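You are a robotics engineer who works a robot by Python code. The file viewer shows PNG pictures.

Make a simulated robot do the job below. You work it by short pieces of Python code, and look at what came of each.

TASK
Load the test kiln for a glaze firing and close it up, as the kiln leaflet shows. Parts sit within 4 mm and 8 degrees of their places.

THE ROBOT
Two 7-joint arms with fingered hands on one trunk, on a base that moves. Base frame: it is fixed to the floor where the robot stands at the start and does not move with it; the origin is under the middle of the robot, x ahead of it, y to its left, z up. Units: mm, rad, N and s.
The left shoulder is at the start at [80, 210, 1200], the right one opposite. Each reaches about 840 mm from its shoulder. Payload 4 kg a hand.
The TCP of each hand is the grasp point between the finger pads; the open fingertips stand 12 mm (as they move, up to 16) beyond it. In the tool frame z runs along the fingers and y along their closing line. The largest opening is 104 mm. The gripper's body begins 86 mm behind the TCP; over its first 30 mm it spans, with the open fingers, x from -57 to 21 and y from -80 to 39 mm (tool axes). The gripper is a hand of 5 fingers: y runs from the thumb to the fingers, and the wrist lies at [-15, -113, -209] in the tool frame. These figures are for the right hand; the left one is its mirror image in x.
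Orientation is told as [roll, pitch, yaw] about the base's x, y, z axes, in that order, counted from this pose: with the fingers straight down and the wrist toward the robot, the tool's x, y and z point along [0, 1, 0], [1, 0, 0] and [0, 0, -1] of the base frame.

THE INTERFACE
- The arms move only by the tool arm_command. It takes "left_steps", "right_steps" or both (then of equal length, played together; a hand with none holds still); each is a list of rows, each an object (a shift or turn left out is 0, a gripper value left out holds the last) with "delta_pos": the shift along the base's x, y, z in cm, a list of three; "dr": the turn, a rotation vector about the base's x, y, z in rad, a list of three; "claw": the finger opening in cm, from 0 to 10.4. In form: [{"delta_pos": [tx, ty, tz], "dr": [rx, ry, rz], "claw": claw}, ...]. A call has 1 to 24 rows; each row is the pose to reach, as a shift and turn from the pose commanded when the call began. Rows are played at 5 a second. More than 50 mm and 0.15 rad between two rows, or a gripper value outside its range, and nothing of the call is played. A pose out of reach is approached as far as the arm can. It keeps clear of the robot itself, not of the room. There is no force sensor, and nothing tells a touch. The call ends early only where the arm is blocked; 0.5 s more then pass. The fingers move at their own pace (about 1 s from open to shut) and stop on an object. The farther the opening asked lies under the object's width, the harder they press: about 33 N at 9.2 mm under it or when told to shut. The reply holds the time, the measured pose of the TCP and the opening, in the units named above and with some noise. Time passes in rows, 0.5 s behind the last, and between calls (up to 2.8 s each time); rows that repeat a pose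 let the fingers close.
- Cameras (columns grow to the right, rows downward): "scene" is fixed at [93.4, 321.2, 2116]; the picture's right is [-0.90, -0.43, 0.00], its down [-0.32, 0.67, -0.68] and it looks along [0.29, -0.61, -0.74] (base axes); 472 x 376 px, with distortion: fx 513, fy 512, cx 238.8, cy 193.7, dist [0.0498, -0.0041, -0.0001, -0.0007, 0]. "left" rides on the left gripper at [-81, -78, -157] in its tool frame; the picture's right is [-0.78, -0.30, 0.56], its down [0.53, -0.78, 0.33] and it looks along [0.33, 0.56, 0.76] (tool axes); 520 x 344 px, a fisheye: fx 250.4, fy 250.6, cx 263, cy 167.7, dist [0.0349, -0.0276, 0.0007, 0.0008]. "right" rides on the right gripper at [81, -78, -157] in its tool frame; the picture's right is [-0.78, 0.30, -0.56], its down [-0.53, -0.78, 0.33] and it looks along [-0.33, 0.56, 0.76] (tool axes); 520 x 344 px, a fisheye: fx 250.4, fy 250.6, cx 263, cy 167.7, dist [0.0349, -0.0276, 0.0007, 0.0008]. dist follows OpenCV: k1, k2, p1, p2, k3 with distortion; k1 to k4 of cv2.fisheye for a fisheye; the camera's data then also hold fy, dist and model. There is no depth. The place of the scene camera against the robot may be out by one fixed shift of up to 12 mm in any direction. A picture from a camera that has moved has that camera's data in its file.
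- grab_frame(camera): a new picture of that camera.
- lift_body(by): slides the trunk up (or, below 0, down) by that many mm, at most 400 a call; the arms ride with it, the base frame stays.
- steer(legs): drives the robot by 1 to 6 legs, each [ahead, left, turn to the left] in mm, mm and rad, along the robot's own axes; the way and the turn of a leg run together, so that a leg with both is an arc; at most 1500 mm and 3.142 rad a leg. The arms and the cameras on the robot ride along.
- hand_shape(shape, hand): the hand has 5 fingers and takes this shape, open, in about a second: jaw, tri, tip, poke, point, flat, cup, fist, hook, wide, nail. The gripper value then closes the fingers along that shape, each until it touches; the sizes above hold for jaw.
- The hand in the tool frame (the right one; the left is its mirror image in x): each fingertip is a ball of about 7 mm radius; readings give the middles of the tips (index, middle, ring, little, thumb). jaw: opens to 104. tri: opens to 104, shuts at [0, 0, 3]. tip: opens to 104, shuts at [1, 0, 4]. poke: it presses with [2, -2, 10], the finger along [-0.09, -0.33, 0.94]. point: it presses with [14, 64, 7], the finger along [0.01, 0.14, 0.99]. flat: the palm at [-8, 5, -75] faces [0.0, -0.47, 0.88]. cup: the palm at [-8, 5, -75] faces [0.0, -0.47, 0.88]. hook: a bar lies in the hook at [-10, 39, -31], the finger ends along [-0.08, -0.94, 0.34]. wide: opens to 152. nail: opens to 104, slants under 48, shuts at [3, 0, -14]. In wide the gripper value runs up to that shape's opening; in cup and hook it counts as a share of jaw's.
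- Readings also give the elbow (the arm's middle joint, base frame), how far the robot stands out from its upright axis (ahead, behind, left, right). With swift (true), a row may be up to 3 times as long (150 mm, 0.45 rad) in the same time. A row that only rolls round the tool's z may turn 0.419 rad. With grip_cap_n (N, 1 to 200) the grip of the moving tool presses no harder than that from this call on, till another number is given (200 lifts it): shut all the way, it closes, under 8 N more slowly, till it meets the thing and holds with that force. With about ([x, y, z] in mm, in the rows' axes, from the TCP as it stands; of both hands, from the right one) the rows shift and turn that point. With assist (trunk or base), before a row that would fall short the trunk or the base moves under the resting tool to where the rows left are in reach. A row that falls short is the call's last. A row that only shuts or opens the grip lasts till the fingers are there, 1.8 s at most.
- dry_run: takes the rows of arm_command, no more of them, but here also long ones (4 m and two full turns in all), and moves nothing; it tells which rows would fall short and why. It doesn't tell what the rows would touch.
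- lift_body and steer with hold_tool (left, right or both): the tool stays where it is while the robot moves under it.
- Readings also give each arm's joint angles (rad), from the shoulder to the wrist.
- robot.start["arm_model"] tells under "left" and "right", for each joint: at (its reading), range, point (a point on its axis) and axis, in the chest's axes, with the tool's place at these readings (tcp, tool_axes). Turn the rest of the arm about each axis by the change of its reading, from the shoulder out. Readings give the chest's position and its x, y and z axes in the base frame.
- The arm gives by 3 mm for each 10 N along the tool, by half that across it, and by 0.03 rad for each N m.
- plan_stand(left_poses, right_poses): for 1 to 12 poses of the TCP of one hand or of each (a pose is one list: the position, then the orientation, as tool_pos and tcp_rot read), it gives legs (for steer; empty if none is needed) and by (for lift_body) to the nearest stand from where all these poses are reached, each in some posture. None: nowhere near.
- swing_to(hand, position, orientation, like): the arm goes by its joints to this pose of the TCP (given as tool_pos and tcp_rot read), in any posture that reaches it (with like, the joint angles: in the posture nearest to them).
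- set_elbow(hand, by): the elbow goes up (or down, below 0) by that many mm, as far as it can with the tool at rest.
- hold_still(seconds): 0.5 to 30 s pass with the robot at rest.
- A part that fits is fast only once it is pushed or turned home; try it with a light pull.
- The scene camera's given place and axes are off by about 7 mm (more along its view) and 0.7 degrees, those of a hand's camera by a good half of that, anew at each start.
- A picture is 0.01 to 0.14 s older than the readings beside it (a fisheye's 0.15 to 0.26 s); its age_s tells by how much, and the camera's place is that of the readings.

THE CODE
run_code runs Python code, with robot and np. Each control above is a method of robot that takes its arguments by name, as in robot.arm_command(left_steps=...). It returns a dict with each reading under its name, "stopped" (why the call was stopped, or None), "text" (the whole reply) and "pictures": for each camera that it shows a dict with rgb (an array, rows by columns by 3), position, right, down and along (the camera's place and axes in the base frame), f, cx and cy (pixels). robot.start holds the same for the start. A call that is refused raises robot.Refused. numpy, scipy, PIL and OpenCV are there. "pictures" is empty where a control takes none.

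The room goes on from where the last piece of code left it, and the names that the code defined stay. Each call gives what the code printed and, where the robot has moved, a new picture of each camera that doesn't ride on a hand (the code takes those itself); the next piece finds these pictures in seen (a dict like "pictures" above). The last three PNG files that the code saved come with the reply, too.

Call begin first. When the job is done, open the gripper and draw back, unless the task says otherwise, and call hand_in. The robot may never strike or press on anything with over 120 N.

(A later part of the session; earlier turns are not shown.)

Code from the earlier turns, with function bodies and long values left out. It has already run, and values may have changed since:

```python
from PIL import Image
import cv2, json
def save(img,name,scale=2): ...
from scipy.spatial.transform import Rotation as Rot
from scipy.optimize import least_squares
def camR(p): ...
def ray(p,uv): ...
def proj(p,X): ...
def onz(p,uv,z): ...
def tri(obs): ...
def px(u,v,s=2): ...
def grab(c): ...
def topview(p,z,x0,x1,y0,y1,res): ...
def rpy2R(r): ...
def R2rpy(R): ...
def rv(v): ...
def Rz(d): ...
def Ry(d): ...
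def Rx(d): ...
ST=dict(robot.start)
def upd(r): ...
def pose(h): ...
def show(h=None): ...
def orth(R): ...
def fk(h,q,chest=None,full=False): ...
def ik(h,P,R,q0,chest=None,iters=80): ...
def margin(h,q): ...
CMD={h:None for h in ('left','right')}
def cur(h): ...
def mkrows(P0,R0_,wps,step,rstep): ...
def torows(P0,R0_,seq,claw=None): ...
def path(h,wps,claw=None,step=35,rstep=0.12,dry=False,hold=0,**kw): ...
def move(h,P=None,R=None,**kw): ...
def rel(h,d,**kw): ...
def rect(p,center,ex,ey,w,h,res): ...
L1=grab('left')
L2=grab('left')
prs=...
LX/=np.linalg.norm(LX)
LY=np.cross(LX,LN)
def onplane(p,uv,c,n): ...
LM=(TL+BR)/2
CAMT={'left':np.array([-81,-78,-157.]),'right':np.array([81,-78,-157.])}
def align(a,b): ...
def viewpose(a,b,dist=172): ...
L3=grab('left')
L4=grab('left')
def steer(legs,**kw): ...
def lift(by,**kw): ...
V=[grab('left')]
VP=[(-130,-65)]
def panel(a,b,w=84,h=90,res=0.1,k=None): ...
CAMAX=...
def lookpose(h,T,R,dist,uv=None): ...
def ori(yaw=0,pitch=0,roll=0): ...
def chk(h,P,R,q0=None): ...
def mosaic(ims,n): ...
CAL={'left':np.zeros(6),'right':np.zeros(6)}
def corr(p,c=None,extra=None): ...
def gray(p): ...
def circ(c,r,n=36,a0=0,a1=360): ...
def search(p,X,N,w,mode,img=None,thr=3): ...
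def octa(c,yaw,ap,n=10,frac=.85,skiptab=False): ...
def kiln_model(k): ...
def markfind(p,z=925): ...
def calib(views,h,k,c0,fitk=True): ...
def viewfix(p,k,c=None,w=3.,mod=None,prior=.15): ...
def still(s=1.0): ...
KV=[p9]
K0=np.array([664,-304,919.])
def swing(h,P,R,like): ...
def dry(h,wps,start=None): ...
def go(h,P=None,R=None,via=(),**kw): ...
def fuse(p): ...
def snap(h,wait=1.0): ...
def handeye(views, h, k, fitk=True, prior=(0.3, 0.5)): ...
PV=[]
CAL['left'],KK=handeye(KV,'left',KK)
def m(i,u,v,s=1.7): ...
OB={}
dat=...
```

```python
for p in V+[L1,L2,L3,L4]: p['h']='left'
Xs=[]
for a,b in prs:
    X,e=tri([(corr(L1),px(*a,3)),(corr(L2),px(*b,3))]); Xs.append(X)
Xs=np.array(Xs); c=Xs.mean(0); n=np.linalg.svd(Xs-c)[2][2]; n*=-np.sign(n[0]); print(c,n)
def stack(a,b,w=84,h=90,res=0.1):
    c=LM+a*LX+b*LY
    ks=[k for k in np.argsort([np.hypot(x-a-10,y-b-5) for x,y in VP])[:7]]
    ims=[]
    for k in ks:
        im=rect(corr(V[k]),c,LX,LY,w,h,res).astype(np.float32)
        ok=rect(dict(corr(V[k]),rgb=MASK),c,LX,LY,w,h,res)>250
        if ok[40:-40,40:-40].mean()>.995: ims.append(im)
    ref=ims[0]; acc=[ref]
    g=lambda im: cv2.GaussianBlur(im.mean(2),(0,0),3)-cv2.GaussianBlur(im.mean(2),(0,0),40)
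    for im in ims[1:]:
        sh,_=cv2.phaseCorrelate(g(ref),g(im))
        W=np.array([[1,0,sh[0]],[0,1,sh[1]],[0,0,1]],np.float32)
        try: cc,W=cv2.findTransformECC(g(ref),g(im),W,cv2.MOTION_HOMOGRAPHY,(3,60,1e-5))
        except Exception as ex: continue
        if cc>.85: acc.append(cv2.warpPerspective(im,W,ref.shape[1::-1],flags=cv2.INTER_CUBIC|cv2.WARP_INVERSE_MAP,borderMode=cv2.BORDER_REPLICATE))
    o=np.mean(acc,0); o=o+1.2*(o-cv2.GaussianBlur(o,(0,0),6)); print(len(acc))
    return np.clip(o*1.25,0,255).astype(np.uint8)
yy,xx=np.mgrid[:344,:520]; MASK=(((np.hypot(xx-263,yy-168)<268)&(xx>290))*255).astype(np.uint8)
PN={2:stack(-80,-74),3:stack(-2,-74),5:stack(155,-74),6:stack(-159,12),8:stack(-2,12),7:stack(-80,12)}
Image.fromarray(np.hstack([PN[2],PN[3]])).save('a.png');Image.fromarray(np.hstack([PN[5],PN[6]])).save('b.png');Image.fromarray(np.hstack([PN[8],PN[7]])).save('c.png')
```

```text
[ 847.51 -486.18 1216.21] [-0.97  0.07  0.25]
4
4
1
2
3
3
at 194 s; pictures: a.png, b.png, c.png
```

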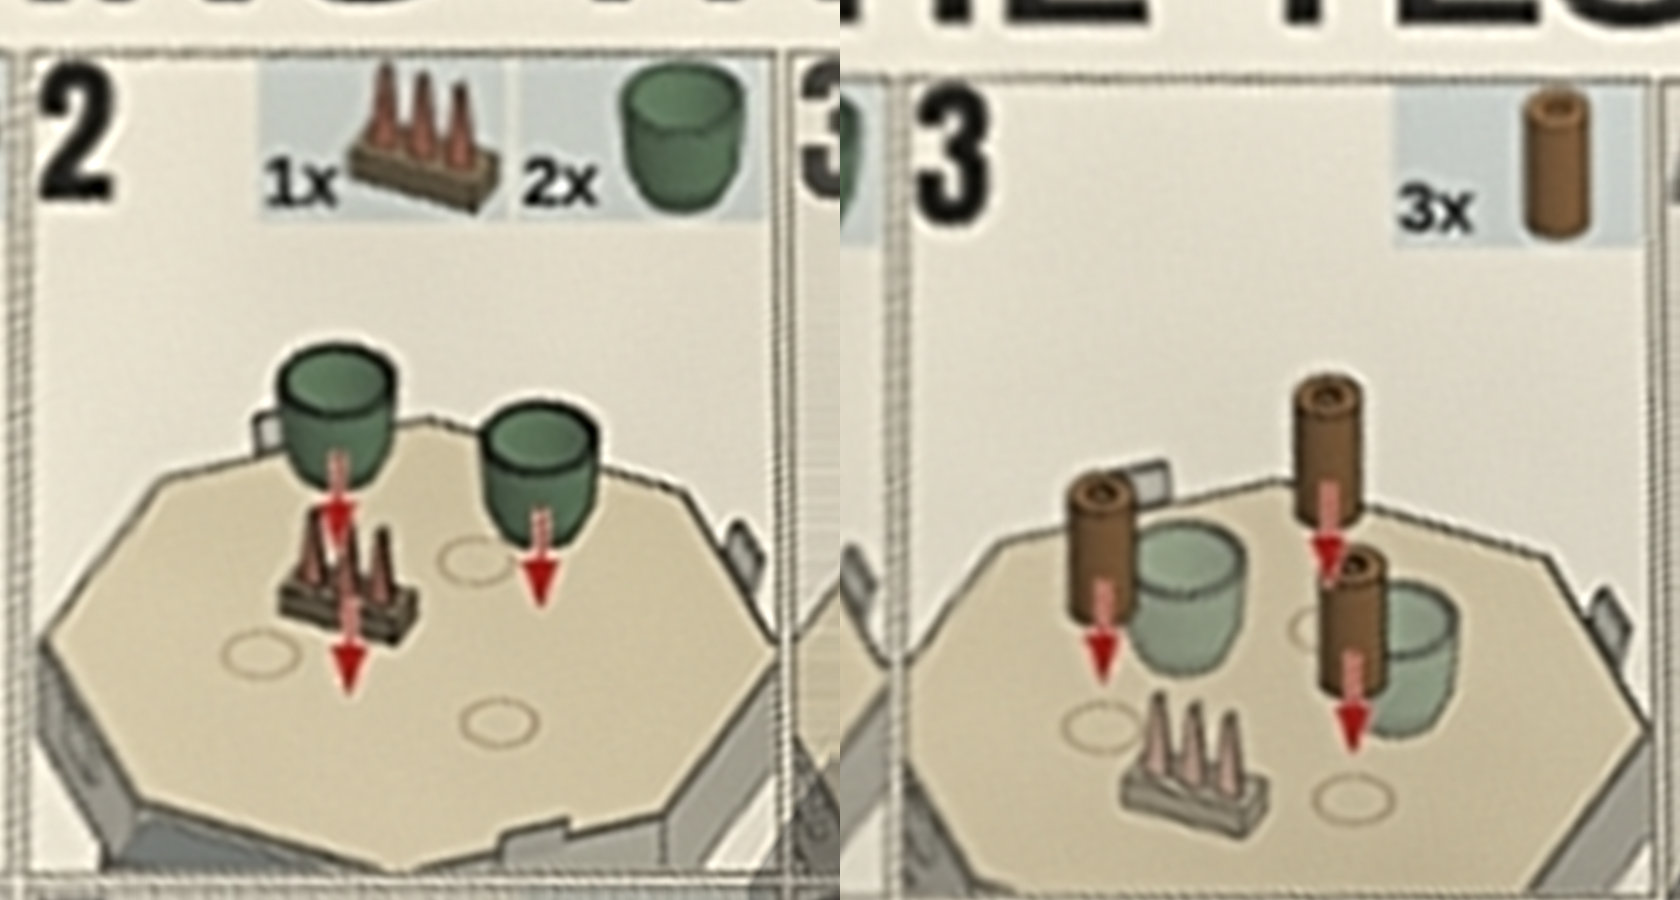

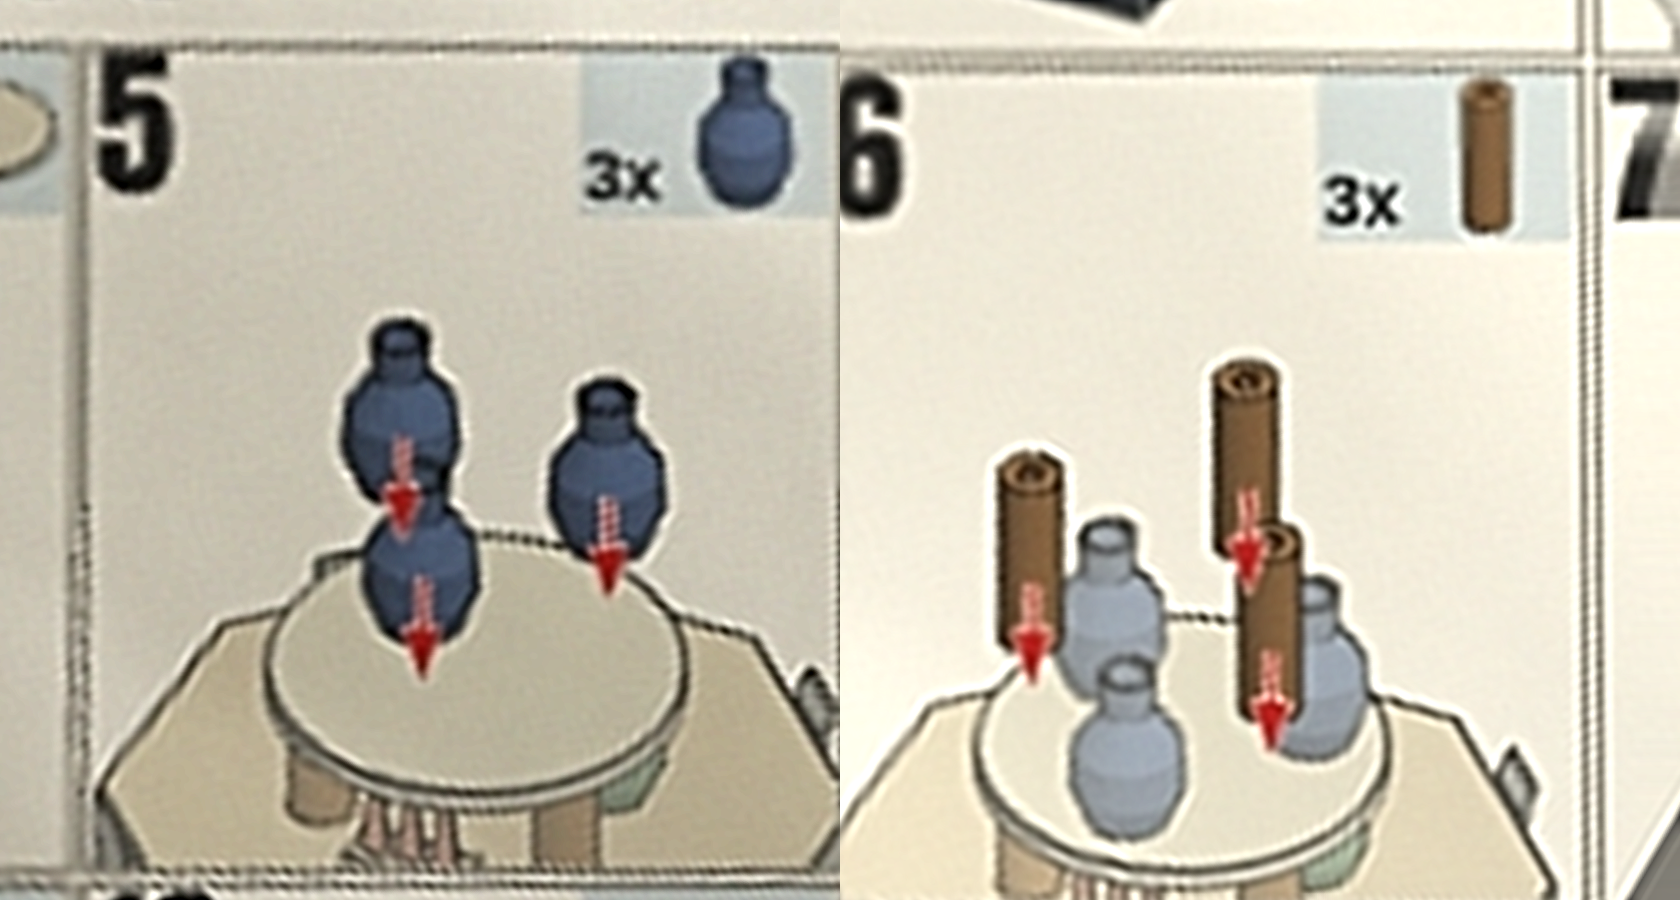

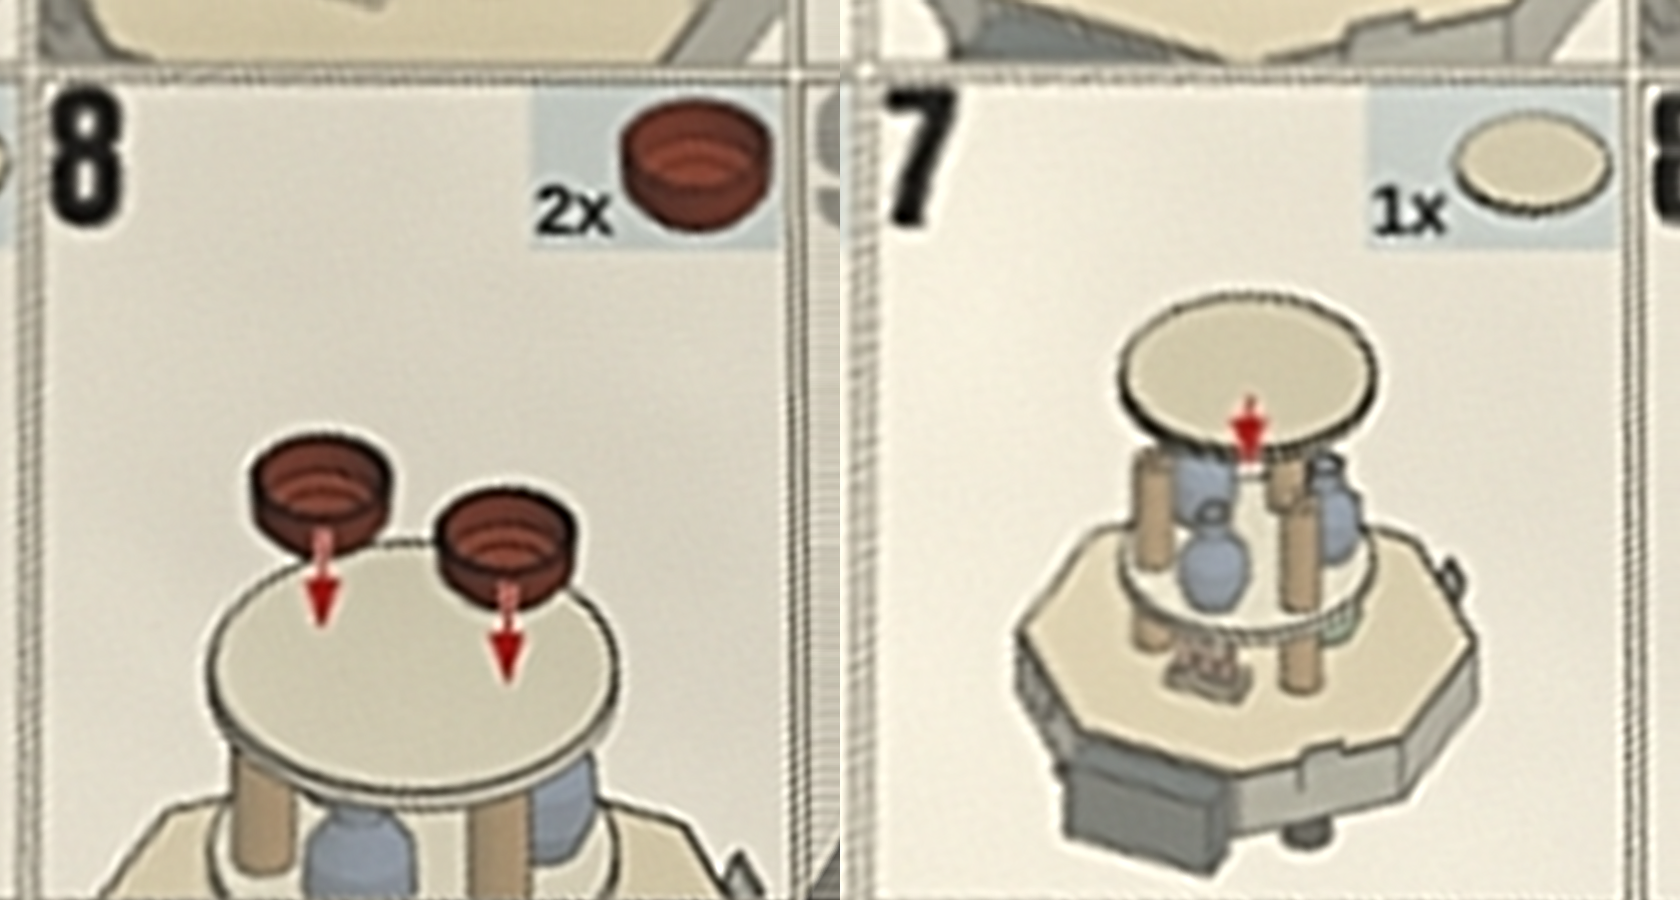

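```python
def grip(h,mm,n=1,**kw):
    P0,R0_=cur(h)
    r=upd(robot.arm_command(**{h+'_steps':[{'claw':mm/10}]*n},**kw)); return r
def shape(h,s): return upd(robot.hand_shape(shape=s,hand=h))
go('left',[600,-300,1120],ori(0,0,0))
ims=[]
for s in ['tri','tip']:
    shape('left',s); print(s,ST['left_finger_gap'],ST['left_fingertips'])
    for g in (60,40,20):
        grip('left',g); print(g,ST['left_finger_gap'],ST['left_fingertips'])
        if g!=60: ims.append(snap('left',.5)['rgb'])
save(mosaic(ims,2),'a.png',1.5)
show()
```

```text
tri 98.0 [[-8.6, 54.3, 4.5], [8.7, 54.8, 4.9], [25.1, -9.5, -58.0], [37.4, -9.7, -64.1], [-2.1, -55.6, 2.6]]
60 58.9 [[-9.0, 37.7, 4.4], [9.4, 36.6, 3.4], [25.2, -7.1, -54.7], [36.3, -8.4, -62.0], [0.4, -38.0, 3.3]]
40 40.2 [[-8.3, 25.6, 3.2], [9.4, 25.9, 2.8], [25.2, -7.1, -54.7], [36.3, -8.4, -62.0], [0.3, -27.1, 3.0]]
20 20.5 [[-9.6, 15.9, 2.8], [9.3, 15.9, 3.6], [25.2, -7.1, -54.7], [35.9, -8.2, -61.9], [0.2, -16.2, 2.0]]
tip 97.1 [[-1.1, 56.2, 2.7], [8.6, -4.3, -44.2], [25.2, -7.1, -54.7], [35.9, -8.2, -61.9], [0.0, -59.2, 1.7]]
60 58.2 [[0.4, 36.4, 4.3], [8.9, -4.3, -47.3], [25.2, -7.1, -54.7], [37.0, -8.7, -61.5], [0.9, -37.5, 2.4]]
40 37.3 [[0.1, 25.8, 4.6], [8.9, -4.3, -47.3], [25.2, -7.1, -54.7], [35.4, -7.9, -61.4], [0.7, -26.8, 2.0]]
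20 16.6 [[-0.2, 16.2, 3.5], [8.9, -4.3, -47.3], [24.9, -7.1, -55.2], [37.2, -7.9, -62.2], [-0.8, -16.9, 2.8]]
left [ 597.8 -301.1 1119.4] [ 0.   0.  -0.2] gap 18.2 q [ 0.65  1.66 -1.12  1.85  1.18 -1.71  1.09] elb [ 414.8  -11.9 1215.6]
right [ 408.6 -870.4 1180.5] [0.2 0.1 0. ] gap 103.7 q [ 1.67  1.39 -0.5   1.83  1.6  -2.    0.05] elb [ 152.6 -918.6 1129.3]
base [110.5, -420.8, -0.0] chest [112.4, -420.8, 1198.4] t 207.5
at 207 s; pictures: scene, a.png
```

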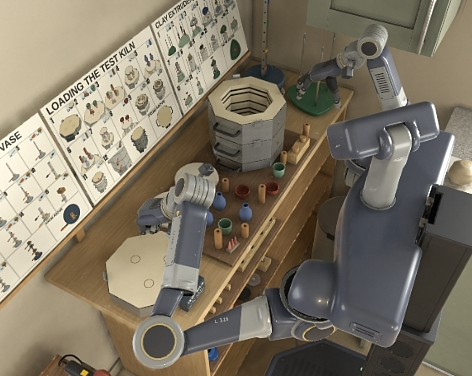

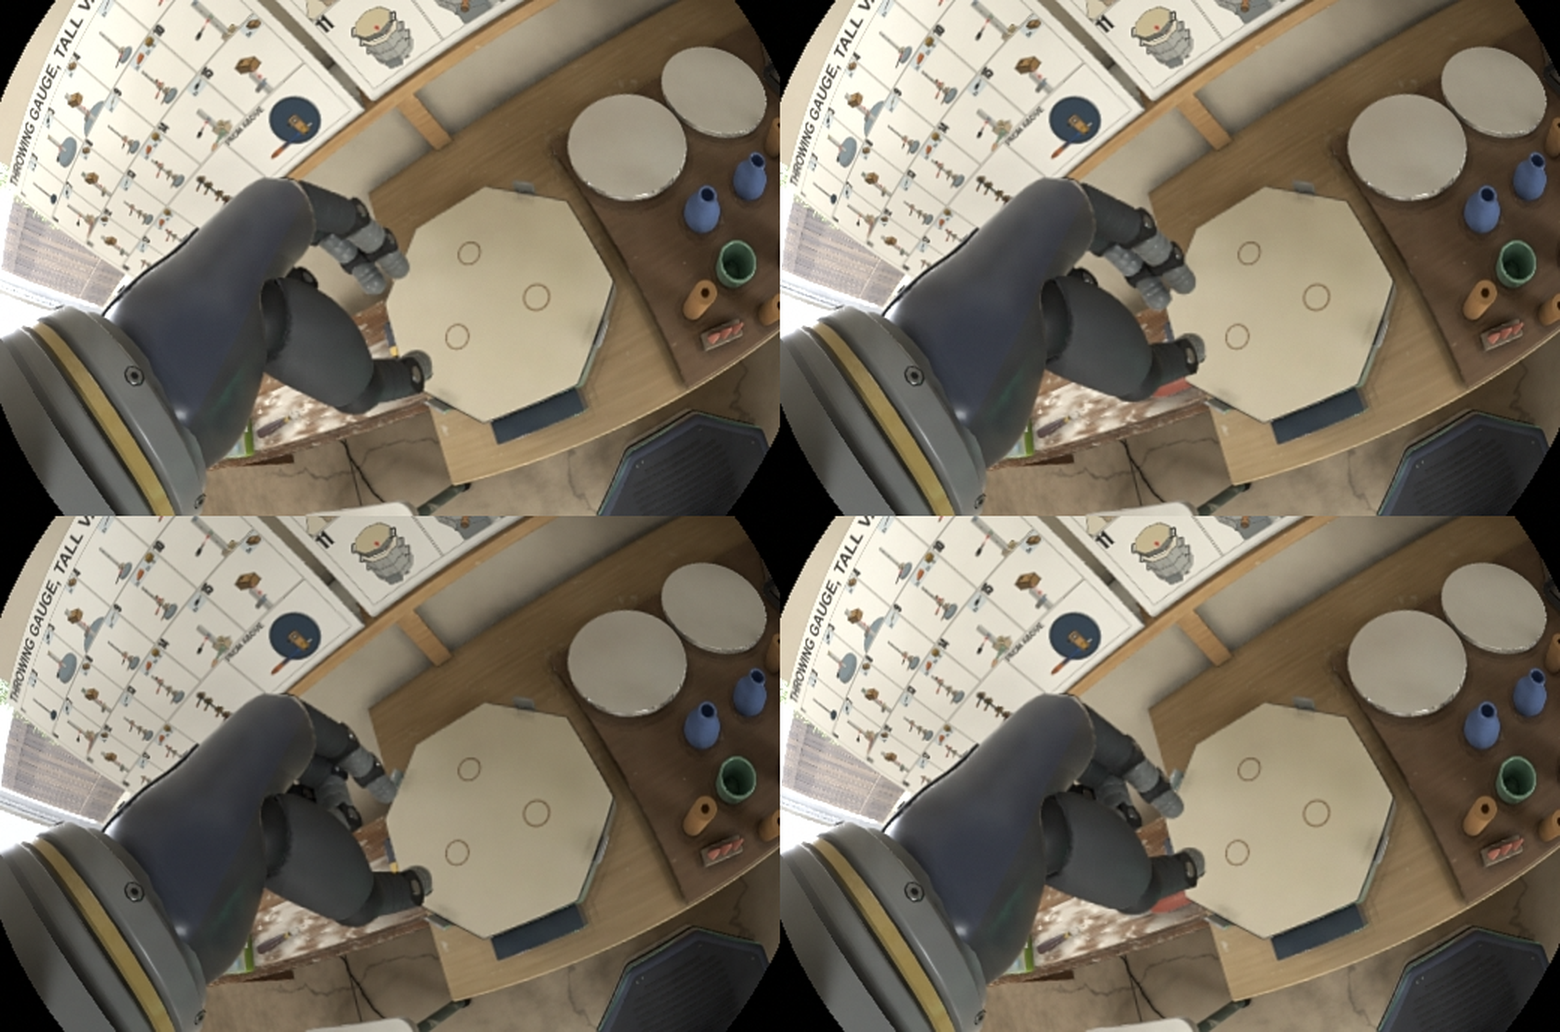

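```python
shape('left','tri'); grip('left',20)
shape('right','tri'); grip('right',30)
go('right',[430,-720,1150],ori(20,0,0))
go('right',[520,-640,1100],ori(30,0,0)); show('right')
for v in [(-55,-50,0),(-45,-45,0),(-50,-45,-20)]:
    R=ori(*v); P=lookpose('left',[515,-640,1160],R,330,(400,170)); print(P,dry('left',[(P,R)]),chk('left',P,R))
```

```text
right [ 520.7 -639.3 1100.5] [ 0.  -0.1 30. ] gap 31.0 q [ 1.19  1.4  -0.95  2.07  1.51 -1.58  0.28] elb [ 283.9 -907.5 1136.1]
base [110.5, -420.8, -0.0] chest [112.7, -420.3, 1201.8] t 217.2
[ 534.17 -462.01 1238.79] (True, 'every row is in reach') (array([ 0.69,  1.35, -1.02,  2.17,  0.96, -0.78,  0.59]), np.float64(0.0), np.float64(0.0), np.float64(0.39), array([ 402.,   -9., 1124.]), array([ 413., -262., 1286.]))
[ 508.18 -466.6  1250.24] (True, 'every row is in reach') (array([ 0.57,  1.58, -0.96,  2.25,  0.84, -1.14,  0.98]), np.float64(0.1), np.float64(0.0), np.float64(0.31), array([ 433.,  -32., 1193.]), array([ 357., -295., 1318.]))
[ 580.74 -464.25 1215.19] (True, 'every row is in reach') (array([ 0.63,  1.21, -0.97,  1.86,  1.5 , -0.77,  0.11]), np.float64(0.0), np.float64(0.0), np.float64(0.71), array([ 404.,  -32., 1084.]), array([ 508., -244., 1270.]))
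at 217 s; pictures: scene
```

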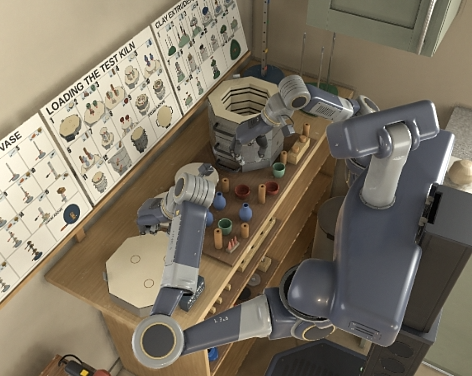

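```python
go('right',[530,-650,1130],ori(0,0,0))
R=ori(-55,-55,-20); P=lookpose('left',[520,-650,1190],R,310,(400,170)); print(P)
go('left',P,R)
HS=[]
def sideview(p,h,x=0,w=240,res=.4):
    t,Rt=pose(h)
    im=rect(corr(p),t+Rt@np.array([x,0,-70.]),Rt[:,1],Rt[:,2],w,w,res).copy()
    for v in range(-120,121,20):
        i=int((v+w/2)/res); j=int((v+70+w/2)/res)
        cv2.line(im,(i,0),(i,im.shape[0]),(255,255,0) if v==0 else (0,200,255),1)
    for v in range(-180,41,20):
        j=int((v+70+w/2)/res); cv2.line(im,(0,j),(im.shape[1],j),(255,255,0) if v==0 else (0,200,255),1)
    return im
ims=[]
for s,g in [('tri',30),('tri',55),('jaw',12),('jaw',50),('wide',150),('hook',104)]:
    if ST['right_shape']!=s: shape('right',s)
    if s not in('hook','wide'): grip('right',g)
    p=snap('left',.5); HS.append(p); ims.append(sideview(p,'right',5)); print(s,g,ST['right_finger_gap'],ST['right_fingertips'])
Image.fromarray(mosaic(ims,3)).save('a.png'); save(HS[0]['rgb'],'b.png',2)
```

```text
[ 599.16 -493.18 1223.76]
tri 30 31.0 [[8.5, 21.7, 3.7], [-9.0, 21.8, 2.4], [-25.0, -7.2, -55.1], [-36.3, -7.6, -62.0], [1.2, -23.0, 2.7]]
tri 55 54.5 [[9.2, 34.2, 3.9], [-9.6, 35.1, 3.9], [-25.0, -7.2, -55.1], [-36.3, -7.6, -62.0], [-0.3, -35.6, 2.1]]
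jaw 12 12.5 [[6.3, 13.0, 4.6], [-10.5, 13.8, 3.6], [-27.8, 13.9, 0.5], [-43.4, 16.1, -12.0], [-0.3, -15.2, 2.7]]
jaw 50 49.6 [[6.4, 31.8, 3.6], [-10.6, 31.5, 4.1], [-28.5, 32.2, 0.7], [-41.8, 35.0, -12.1], [0.7, -31.8, 2.8]]
wide 150 151.5 [[5.9, 83.6, -15.0], [-11.2, 83.4, -13.0], [-27.8, 82.9, -17.3], [-46.1, 78.2, -37.9], [0.0, -83.0, -14.7]]
hook 104 40.1 [[8.3, 33.5, -17.6], [-10.3, 36.8, -10.6], [-28.8, 31.5, -15.4], [-47.1, 21.7, -30.2], [48.7, 48.0, -41.2]]
at 233 s; pictures: scene, a.png, b.png
```

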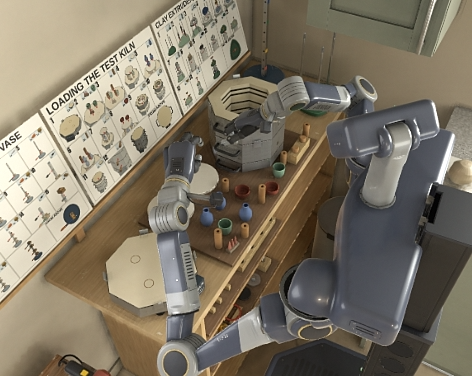

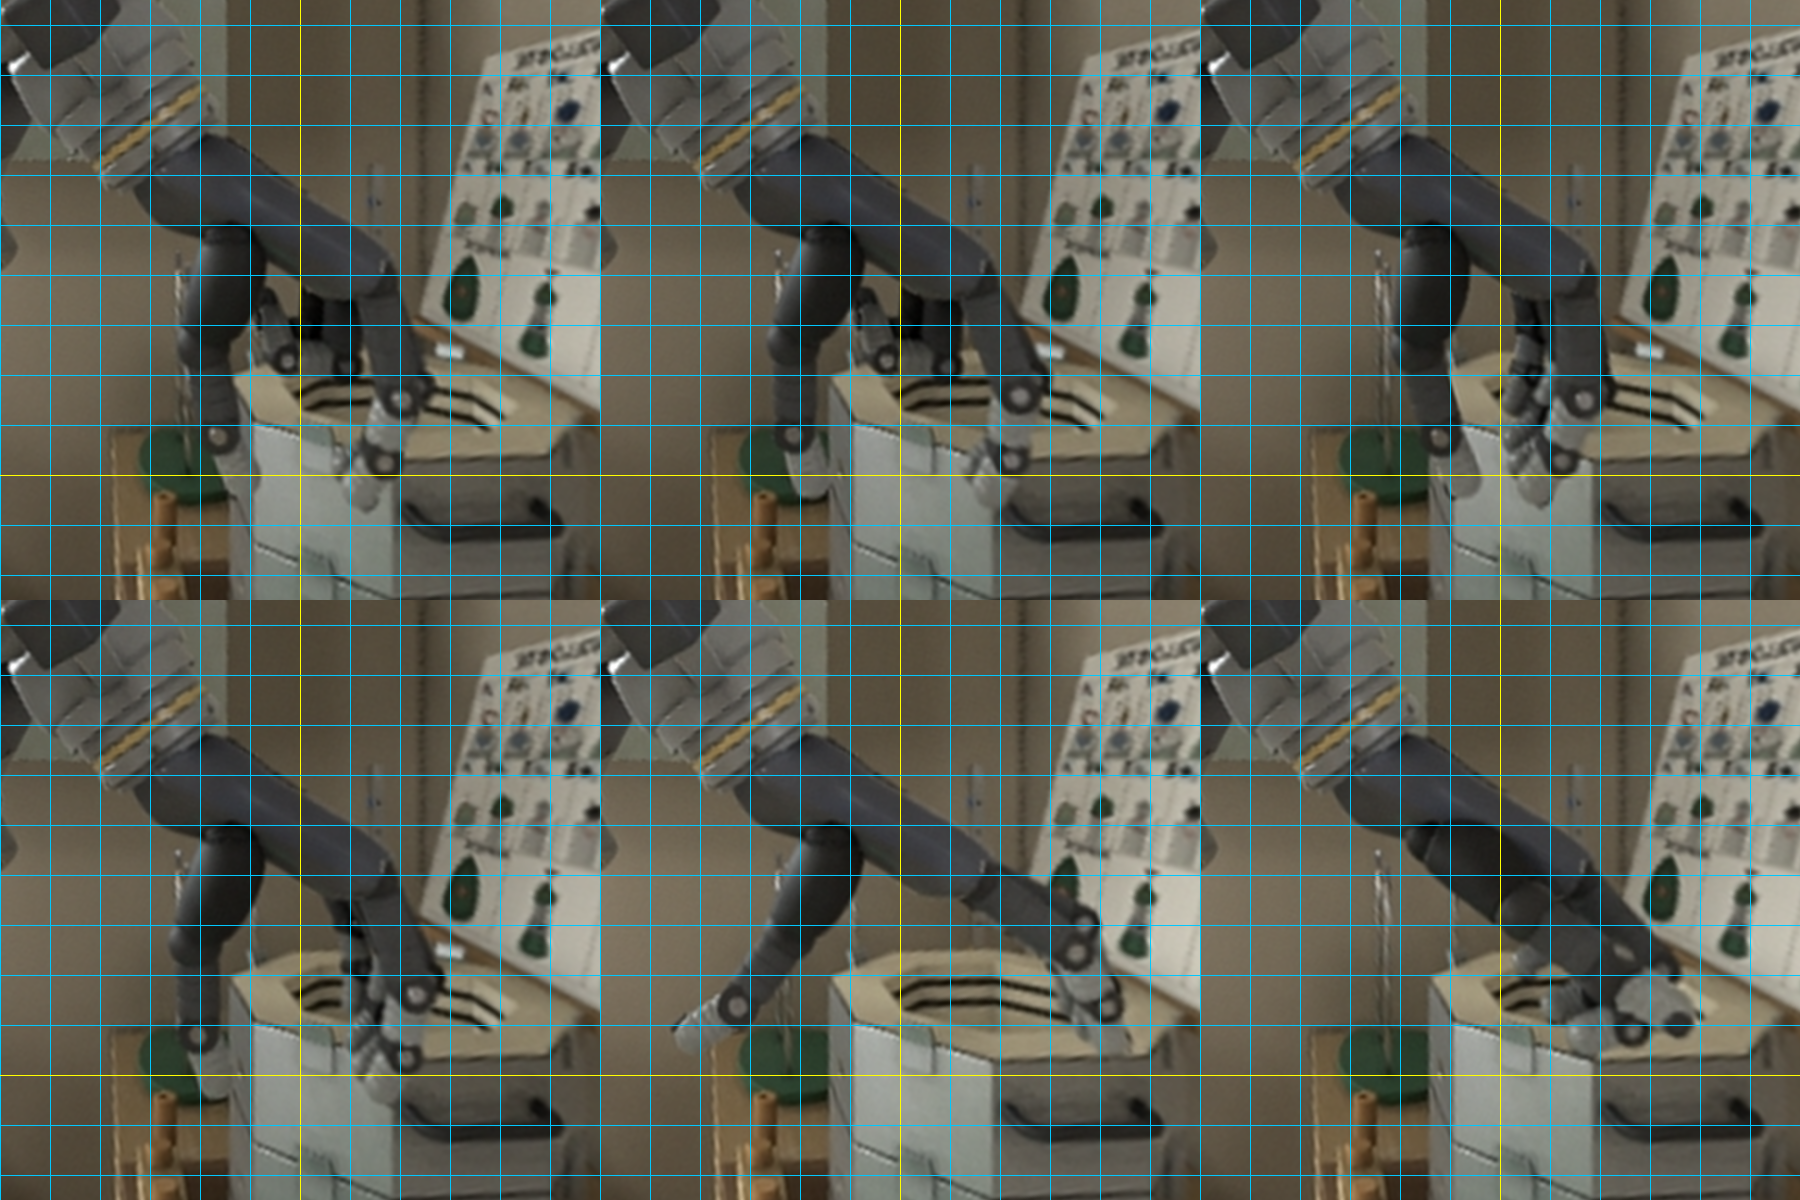

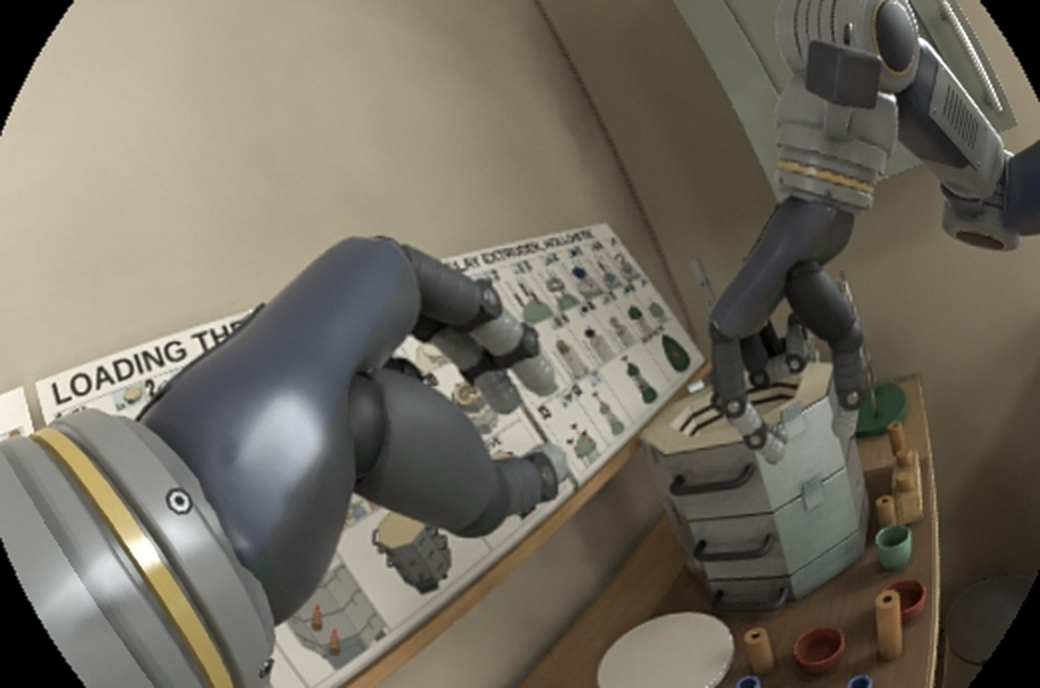

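```python
go('left',[520,-80,1220],ori(-20,-30,0),via=[([560,-350,1230],ori(-35,-40,-5))])
go('left',[470,20,1220],ori(-10,-30,0))
shape('right','fist')
RV=[]
vs=[((30,-15,0,330),None),((10,-15,0,300),None),((50,-15,0,300),None),((75,-10,0,300),None),((60,-30,0,330),None),((35,-35,0,330),None),((15,-30,-10,330),None),((30,-5,20,330),None),((30,-10,-20,280),None),((40,-5,0,230),(130,170)),((50,-15,0,400),(190,60)),((50,-15,0,380),(90,250)),((50,-15,0,400),(80,90)),((20,-15,0,400),(190,70)),((20,-15,0,350),(170,260)),((20,-15,0,400),(90,240)),((80,-20,0,380),(170,70)),((85,-15,0,330),(110,250))]
for v,uv in vs:
    R=ori(*v[:3]); P=lookpose('right',K0,R,v[3],uv); P[2]=max(P[2],1010); P[0]=np.clip(P[0],480,735)
    ok,t=dry('right',[(P,R)])
    if not ok: print(v,P,t[:150]); continue
    move('right',P,R); RV.append(snap('right')); print(P,RV[-1]['q'],ST['right_elbow'])
save(mosaic([p['rgb'] for p in RV],4),'a.png',0.7)
```

```text
[ 642.6  -418.26 1056.1 ] [ 0.53  1.43 -1.35  1.81  0.86 -1.14  0.8 ] [436.3, -796.2, 1152.8]
[ 621.86 -400.37 1031.68] [ 0.31  1.41 -1.43  1.85  0.57 -1.5   1.29] [463.5, -738.4, 1149.9]
[ 693.66 -404.91 1031.68] [ 0.5   1.4  -1.37  1.47  1.31 -0.84  0.08] [437.8, -789.9, 1147.1]
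[ 735.   -373.22 1036.33] [ 0.18  1.44 -1.18  0.84  1.76 -1.15 -0.78] [475.6, -700.3, 1158.2]
[ 686.15 -442.14 1031.84] [ 0.7   1.15 -1.26  1.51  1.62 -0.76 -0.53] [385.2, -822.1, 1073.3]
[ 617.97 -443.96 1021.95] [ 0.86  0.78 -1.39  2.06  0.45 -0.84  0.41] [313.8, -800.9, 986.7]
[ 568.51 -392.23 1043.11] [ 0.09  0.84 -1.22  2.06 -0.25 -1.76  0.87] [404.8, -668.5, 999.5]
[ 690.52 -444.48 1027.95] [ 0.33  1.02 -0.72  1.41  0.99 -1.39  0.19] [420.6, -722.1, 1031.4]
[ 650.49 -364.83 1042.21] [ 0.03  1.2  -1.1   1.61  0.35 -1.62  0.57] [465.2, -655.2, 1083.9]
[ 729.21 -384.54 1010.  ] [ 0.14  1.18 -0.89  1.21  0.84 -1.27  0.08] [462.4, -681.2, 1073.8]
[ 620.78 -570.69 1010.  ] [ 0.82  0.79 -0.8   1.79  1.15 -1.44 -0.42] [316.9, -790.0, 981.5]
[ 735.   -359.94 1154.17] [ 0.1   1.41 -0.76  1.14  1.07 -1.29 -0.08] [478.6, -674.1, 1144.5]
[ 735.   -561.44 1056.98] [ 0.55  1.11 -0.7   1.3   1.23 -1.35 -0.5 ] [408.1, -778.0, 1055.7]
[ 494.87 -503.03 1010.  ] [ 0.7   0.52 -1.16  2.45  0.24 -1.72  0.45] [288.0, -731.3, 936.9]
[ 659.72 -316.45 1107.  ] [-0.11  1.23 -0.83  1.52  0.37 -1.6   0.7 ] [465.8, -615.4, 1091.0]
[ 708.8  -415.99 1169.44] [ 0.09  1.34 -0.68  1.46  0.56 -1.62  0.46] [477.5, -666.9, 1114.8]
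[ 735.   -530.59 1010.  ] [ 0.34  1.13 -0.47  0.83  1.41 -1.58 -1.2 ] [437.0, -725.0, 1056.3]
[ 735.   -290.96 1103.42] [-0.18  1.5  -0.56  0.47  1.36 -1.39 -0.98] [486.6, -585.4, 1166.6]
at 291 s; pictures: scene, a.png
```

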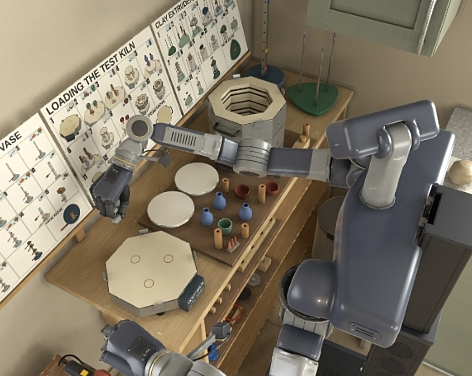

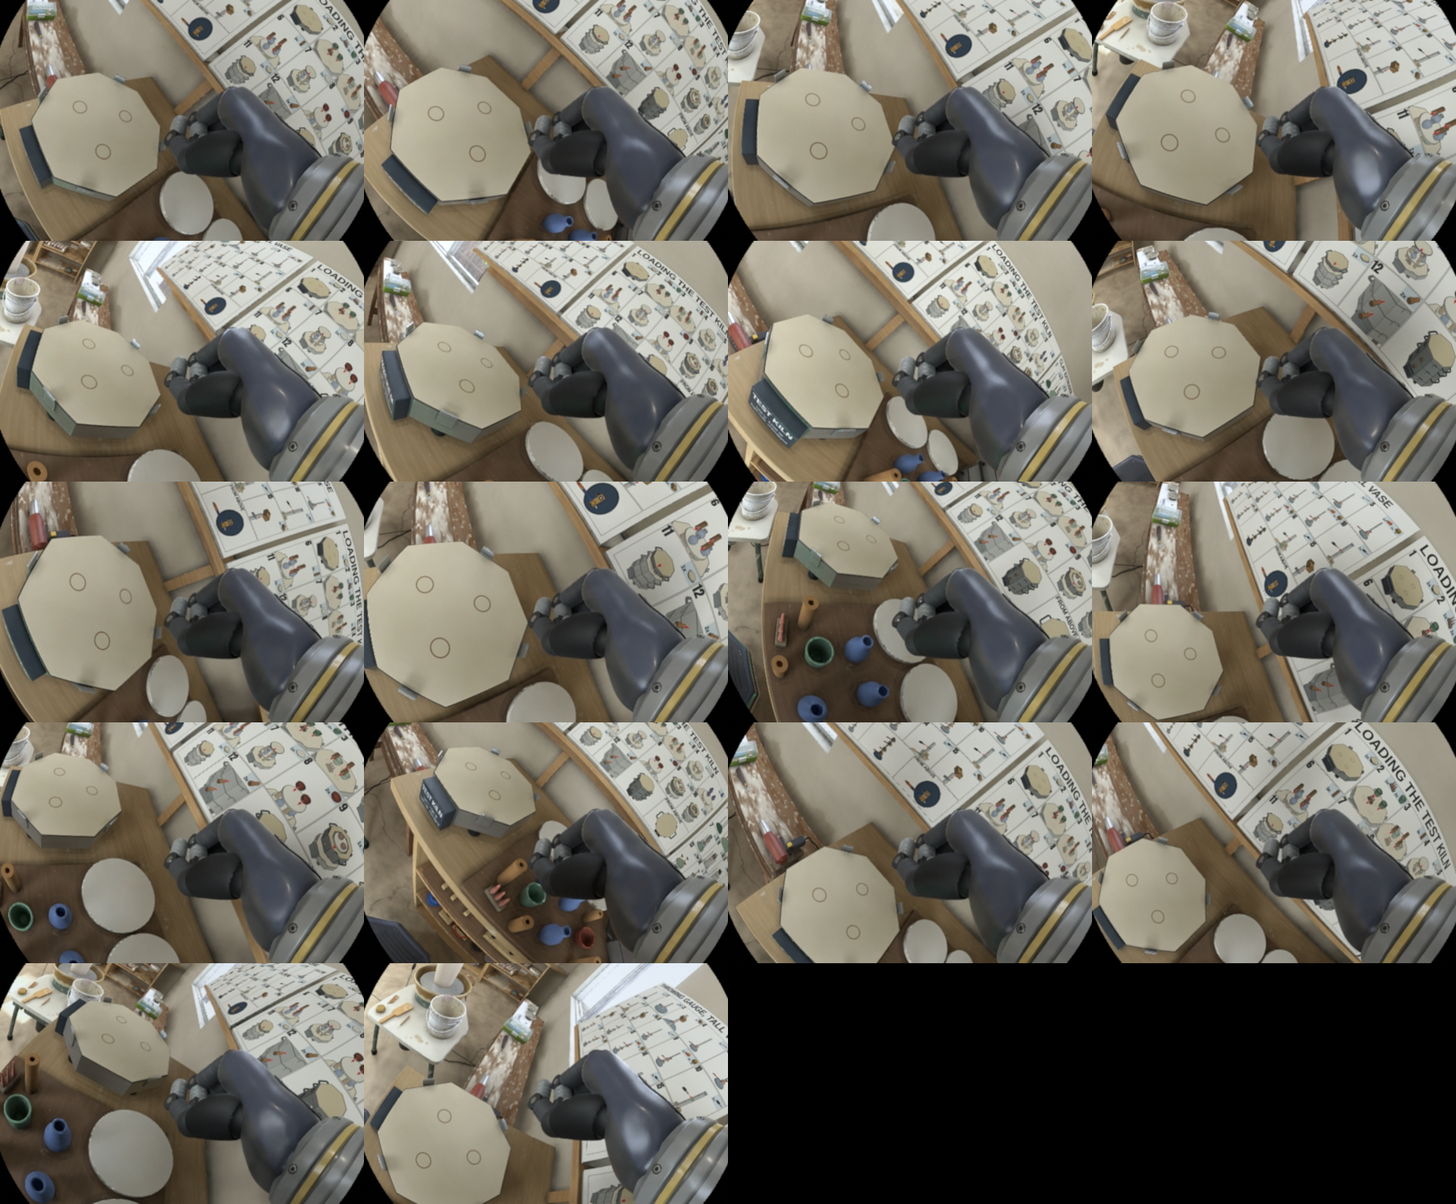

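```python
CAL['right'],_=calib(RV,'right',KK,np.zeros(6),fitk=False)
c2,k2=handeye(RV,'right',KK,fitk=True)
CAL['right'],_=handeye(RV,'right',KK,fitk=False)
go('right',[560,-600,1200],ori(40,-10,0))
r=upd(robot.set_elbow(hand='right',by=100)); show('right')
FV=[]
for T,v in [((500,-880,890),(0,-10,0,330)),((490,-980,890),(0,-10,0,330)),((490,-980,890),(-25,-15,0,330)),((490,-1000,890),(25,-10,0,330))]:
    R=ori(*v[:3]); P=lookpose('right',T,R,v[3]); print(P,dry('right',[(P,R)]),chk('right',P,R))
```

```text
coarse [   1.9    -2.89    2.94   -2.71    1.64    0.49  664.13 -304.43  919.52   -6.51] 0.4522559523816228
fine [ 1.86 -2.94  2.64 -2.62  1.93  0.67] [ 664.13 -304.43  919.52   -6.51   53.02   12.7   118.58] [0.25, 0.52, 0.45, 0.42, 0.26, 0.89, 0.23, 0.72, 0.4, 0.17, 0.2, 0.17, 0.31, 0.19, 0.15, 0.1, 0.2, 0.2]
fine [ 1.87 -2.86  2.65 -2.58  1.93  0.7 ] [ 664.13 -304.43  919.52   -6.51   53.02   12.7   118.58] [0.25, 0.5, 0.49, 0.38, 0.25, 0.87, 0.25, 0.75, 0.38, 0.19, 0.23, 0.14, 0.37, 0.14, 0.13, 0.12, 0.24, 0.25]
c [ 2.56 -3.3   2.79 -2.33  1.54  0.53] +- [0.78 0.68 0.82 0.3  0.26 0.26]
k [ 664.39 -303.9   919.88   -6.15   53.03   12.66  118.74] +- [0.44 0.44 0.92 0.17 0.1  0.03 0.21]
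e std [0.29 0.38 0.32 0.2  0.13 0.14]
c [ 1.74 -2.97  2.78 -2.85  1.99  1.  ] +- [0.22 0.23 0.18 0.14 0.15 0.13]
k [ 664.13 -304.43  919.52   -6.51   53.02   12.7   118.58] +- [1. 1. 1. 1. 1. 1. 1.]
e std [0.34 0.41 0.35 0.19 0.12 0.14]
right [ 559.8 -598.8 1200.2] [-0.1 -9.9 39.9] gap 0.2 q [ 1.18  1.74 -0.94  1.84  1.85 -1.29  0.11] elb [ 286.4 -911.  1240. ]
base [110.5, -420.8, -0.0] chest [112.4, -419.1, 1200.8] t 295.4
[ 436.58 -968.25 1033.17] (True, 'every row is in reach') (array([ 1.82,  0.92, -0.72,  1.68,  1.3 , -1.63, -0.53]), np.float64(0.1), np.float64(0.0), np.float64(0.05), array([ 122., -847., 1009.]), array([ 288., -983., 1219.]))
[  426.58 -1068.25  1033.17] (True, 'every row is in reach') (array([ 1.74,  1.1 , -0.66,  1.24,  1.35, -1.59, -0.8 ]), np.float64(0.0), np.float64(0.0), np.float64(0.12), array([ 134., -881., 1051.]), array([  279., -1083.,  1219.]))
[  384.13 -1028.01  1027.1 ] (True, 'every row is in reach') (array([ 1.78,  0.72, -0.42,  1.77,  0.95, -1.63, -0.45]), np.float64(0.0), np.float64(0.0), np.float64(0.09), array([ 145., -806.,  964.]), array([ 229., -972., 1200.]))
[  469.82 -1106.78  1033.17] (True, 'every row is in reach') (array([ 1.49,  1.47, -0.96,  0.44,  1.79, -1.67, -1.45]), np.float64(0.0), np.float64(0.0), np.float64(0.34), array([ 200., -925., 1161.]), array([  342., -1183.,  1220.]))
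at 295 s; pictures: scene
```

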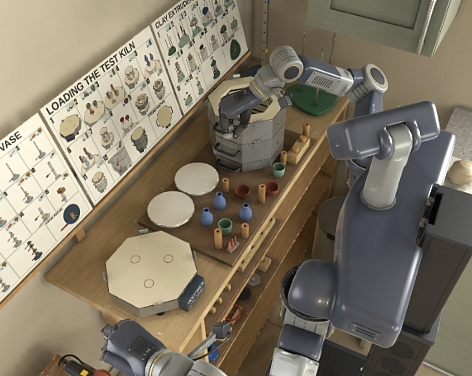

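```python
go('right',[440,-880,1100],ori(0,-10,0),via=[([450,-780,1180],ori(15,-10,0))]); FV.append(snap('right')); show('right')
for P,v in [([436,-968,1033],(0,-10,0)),([400,-1020,1027],(-25,-15,0)),([450,-1040,1020],(-45,-5,0))]:
    go('right',P,ori(*v)); FV.append(snap('right')); show('right')
save(mosaic([p['rgb'] for p in FV],2),'a.png',1.7)
```

```text
right [ 440.  -880.  1100.3] [ -0.1 -10.    0.1] gap 0.2 q [ 1.77  1.03 -0.66  1.98  1.39 -1.74 -0.14] elb [ 130.4 -872.4 1035.8]
base [110.5, -420.8, -0.0] chest [111.5, -420.0, 1200.7] t 299.5
right [ 437.3 -967.2 1032.9] [ -0.1 -10.    0.1] gap 0.2 q [ 1.73  0.87 -0.59  1.7   1.22 -1.71 -0.55] elb [ 145.9 -841.4  993.7]
base [110.5, -420.8, -0.0] chest [111.5, -420.1, 1201.2] t 301.9
right [  401.4 -1018.8  1026.8] [ -0.2 -15.  -25. ] gap 0.2 q [ 1.63  0.68 -0.28  1.81  0.85 -1.68 -0.46] elb [ 176.3 -802.3  957.1]
base [110.5, -420.8, -0.0] chest [111.2, -420.5, 1203.6] t 304.1
right [  451.4 -1039.   1019.9] [  0.1  -4.9 -44.9] gap 0.2 q [ 1.42  0.81 -0.39  1.71  0.45 -1.7  -0.01] elb [ 212.9 -831.6  981.3]
base [110.5, -420.8, -0.0] chest [112.2, -420.4, 1202.9] t 306.4
at 306 s; pictures: scene, a.png
```

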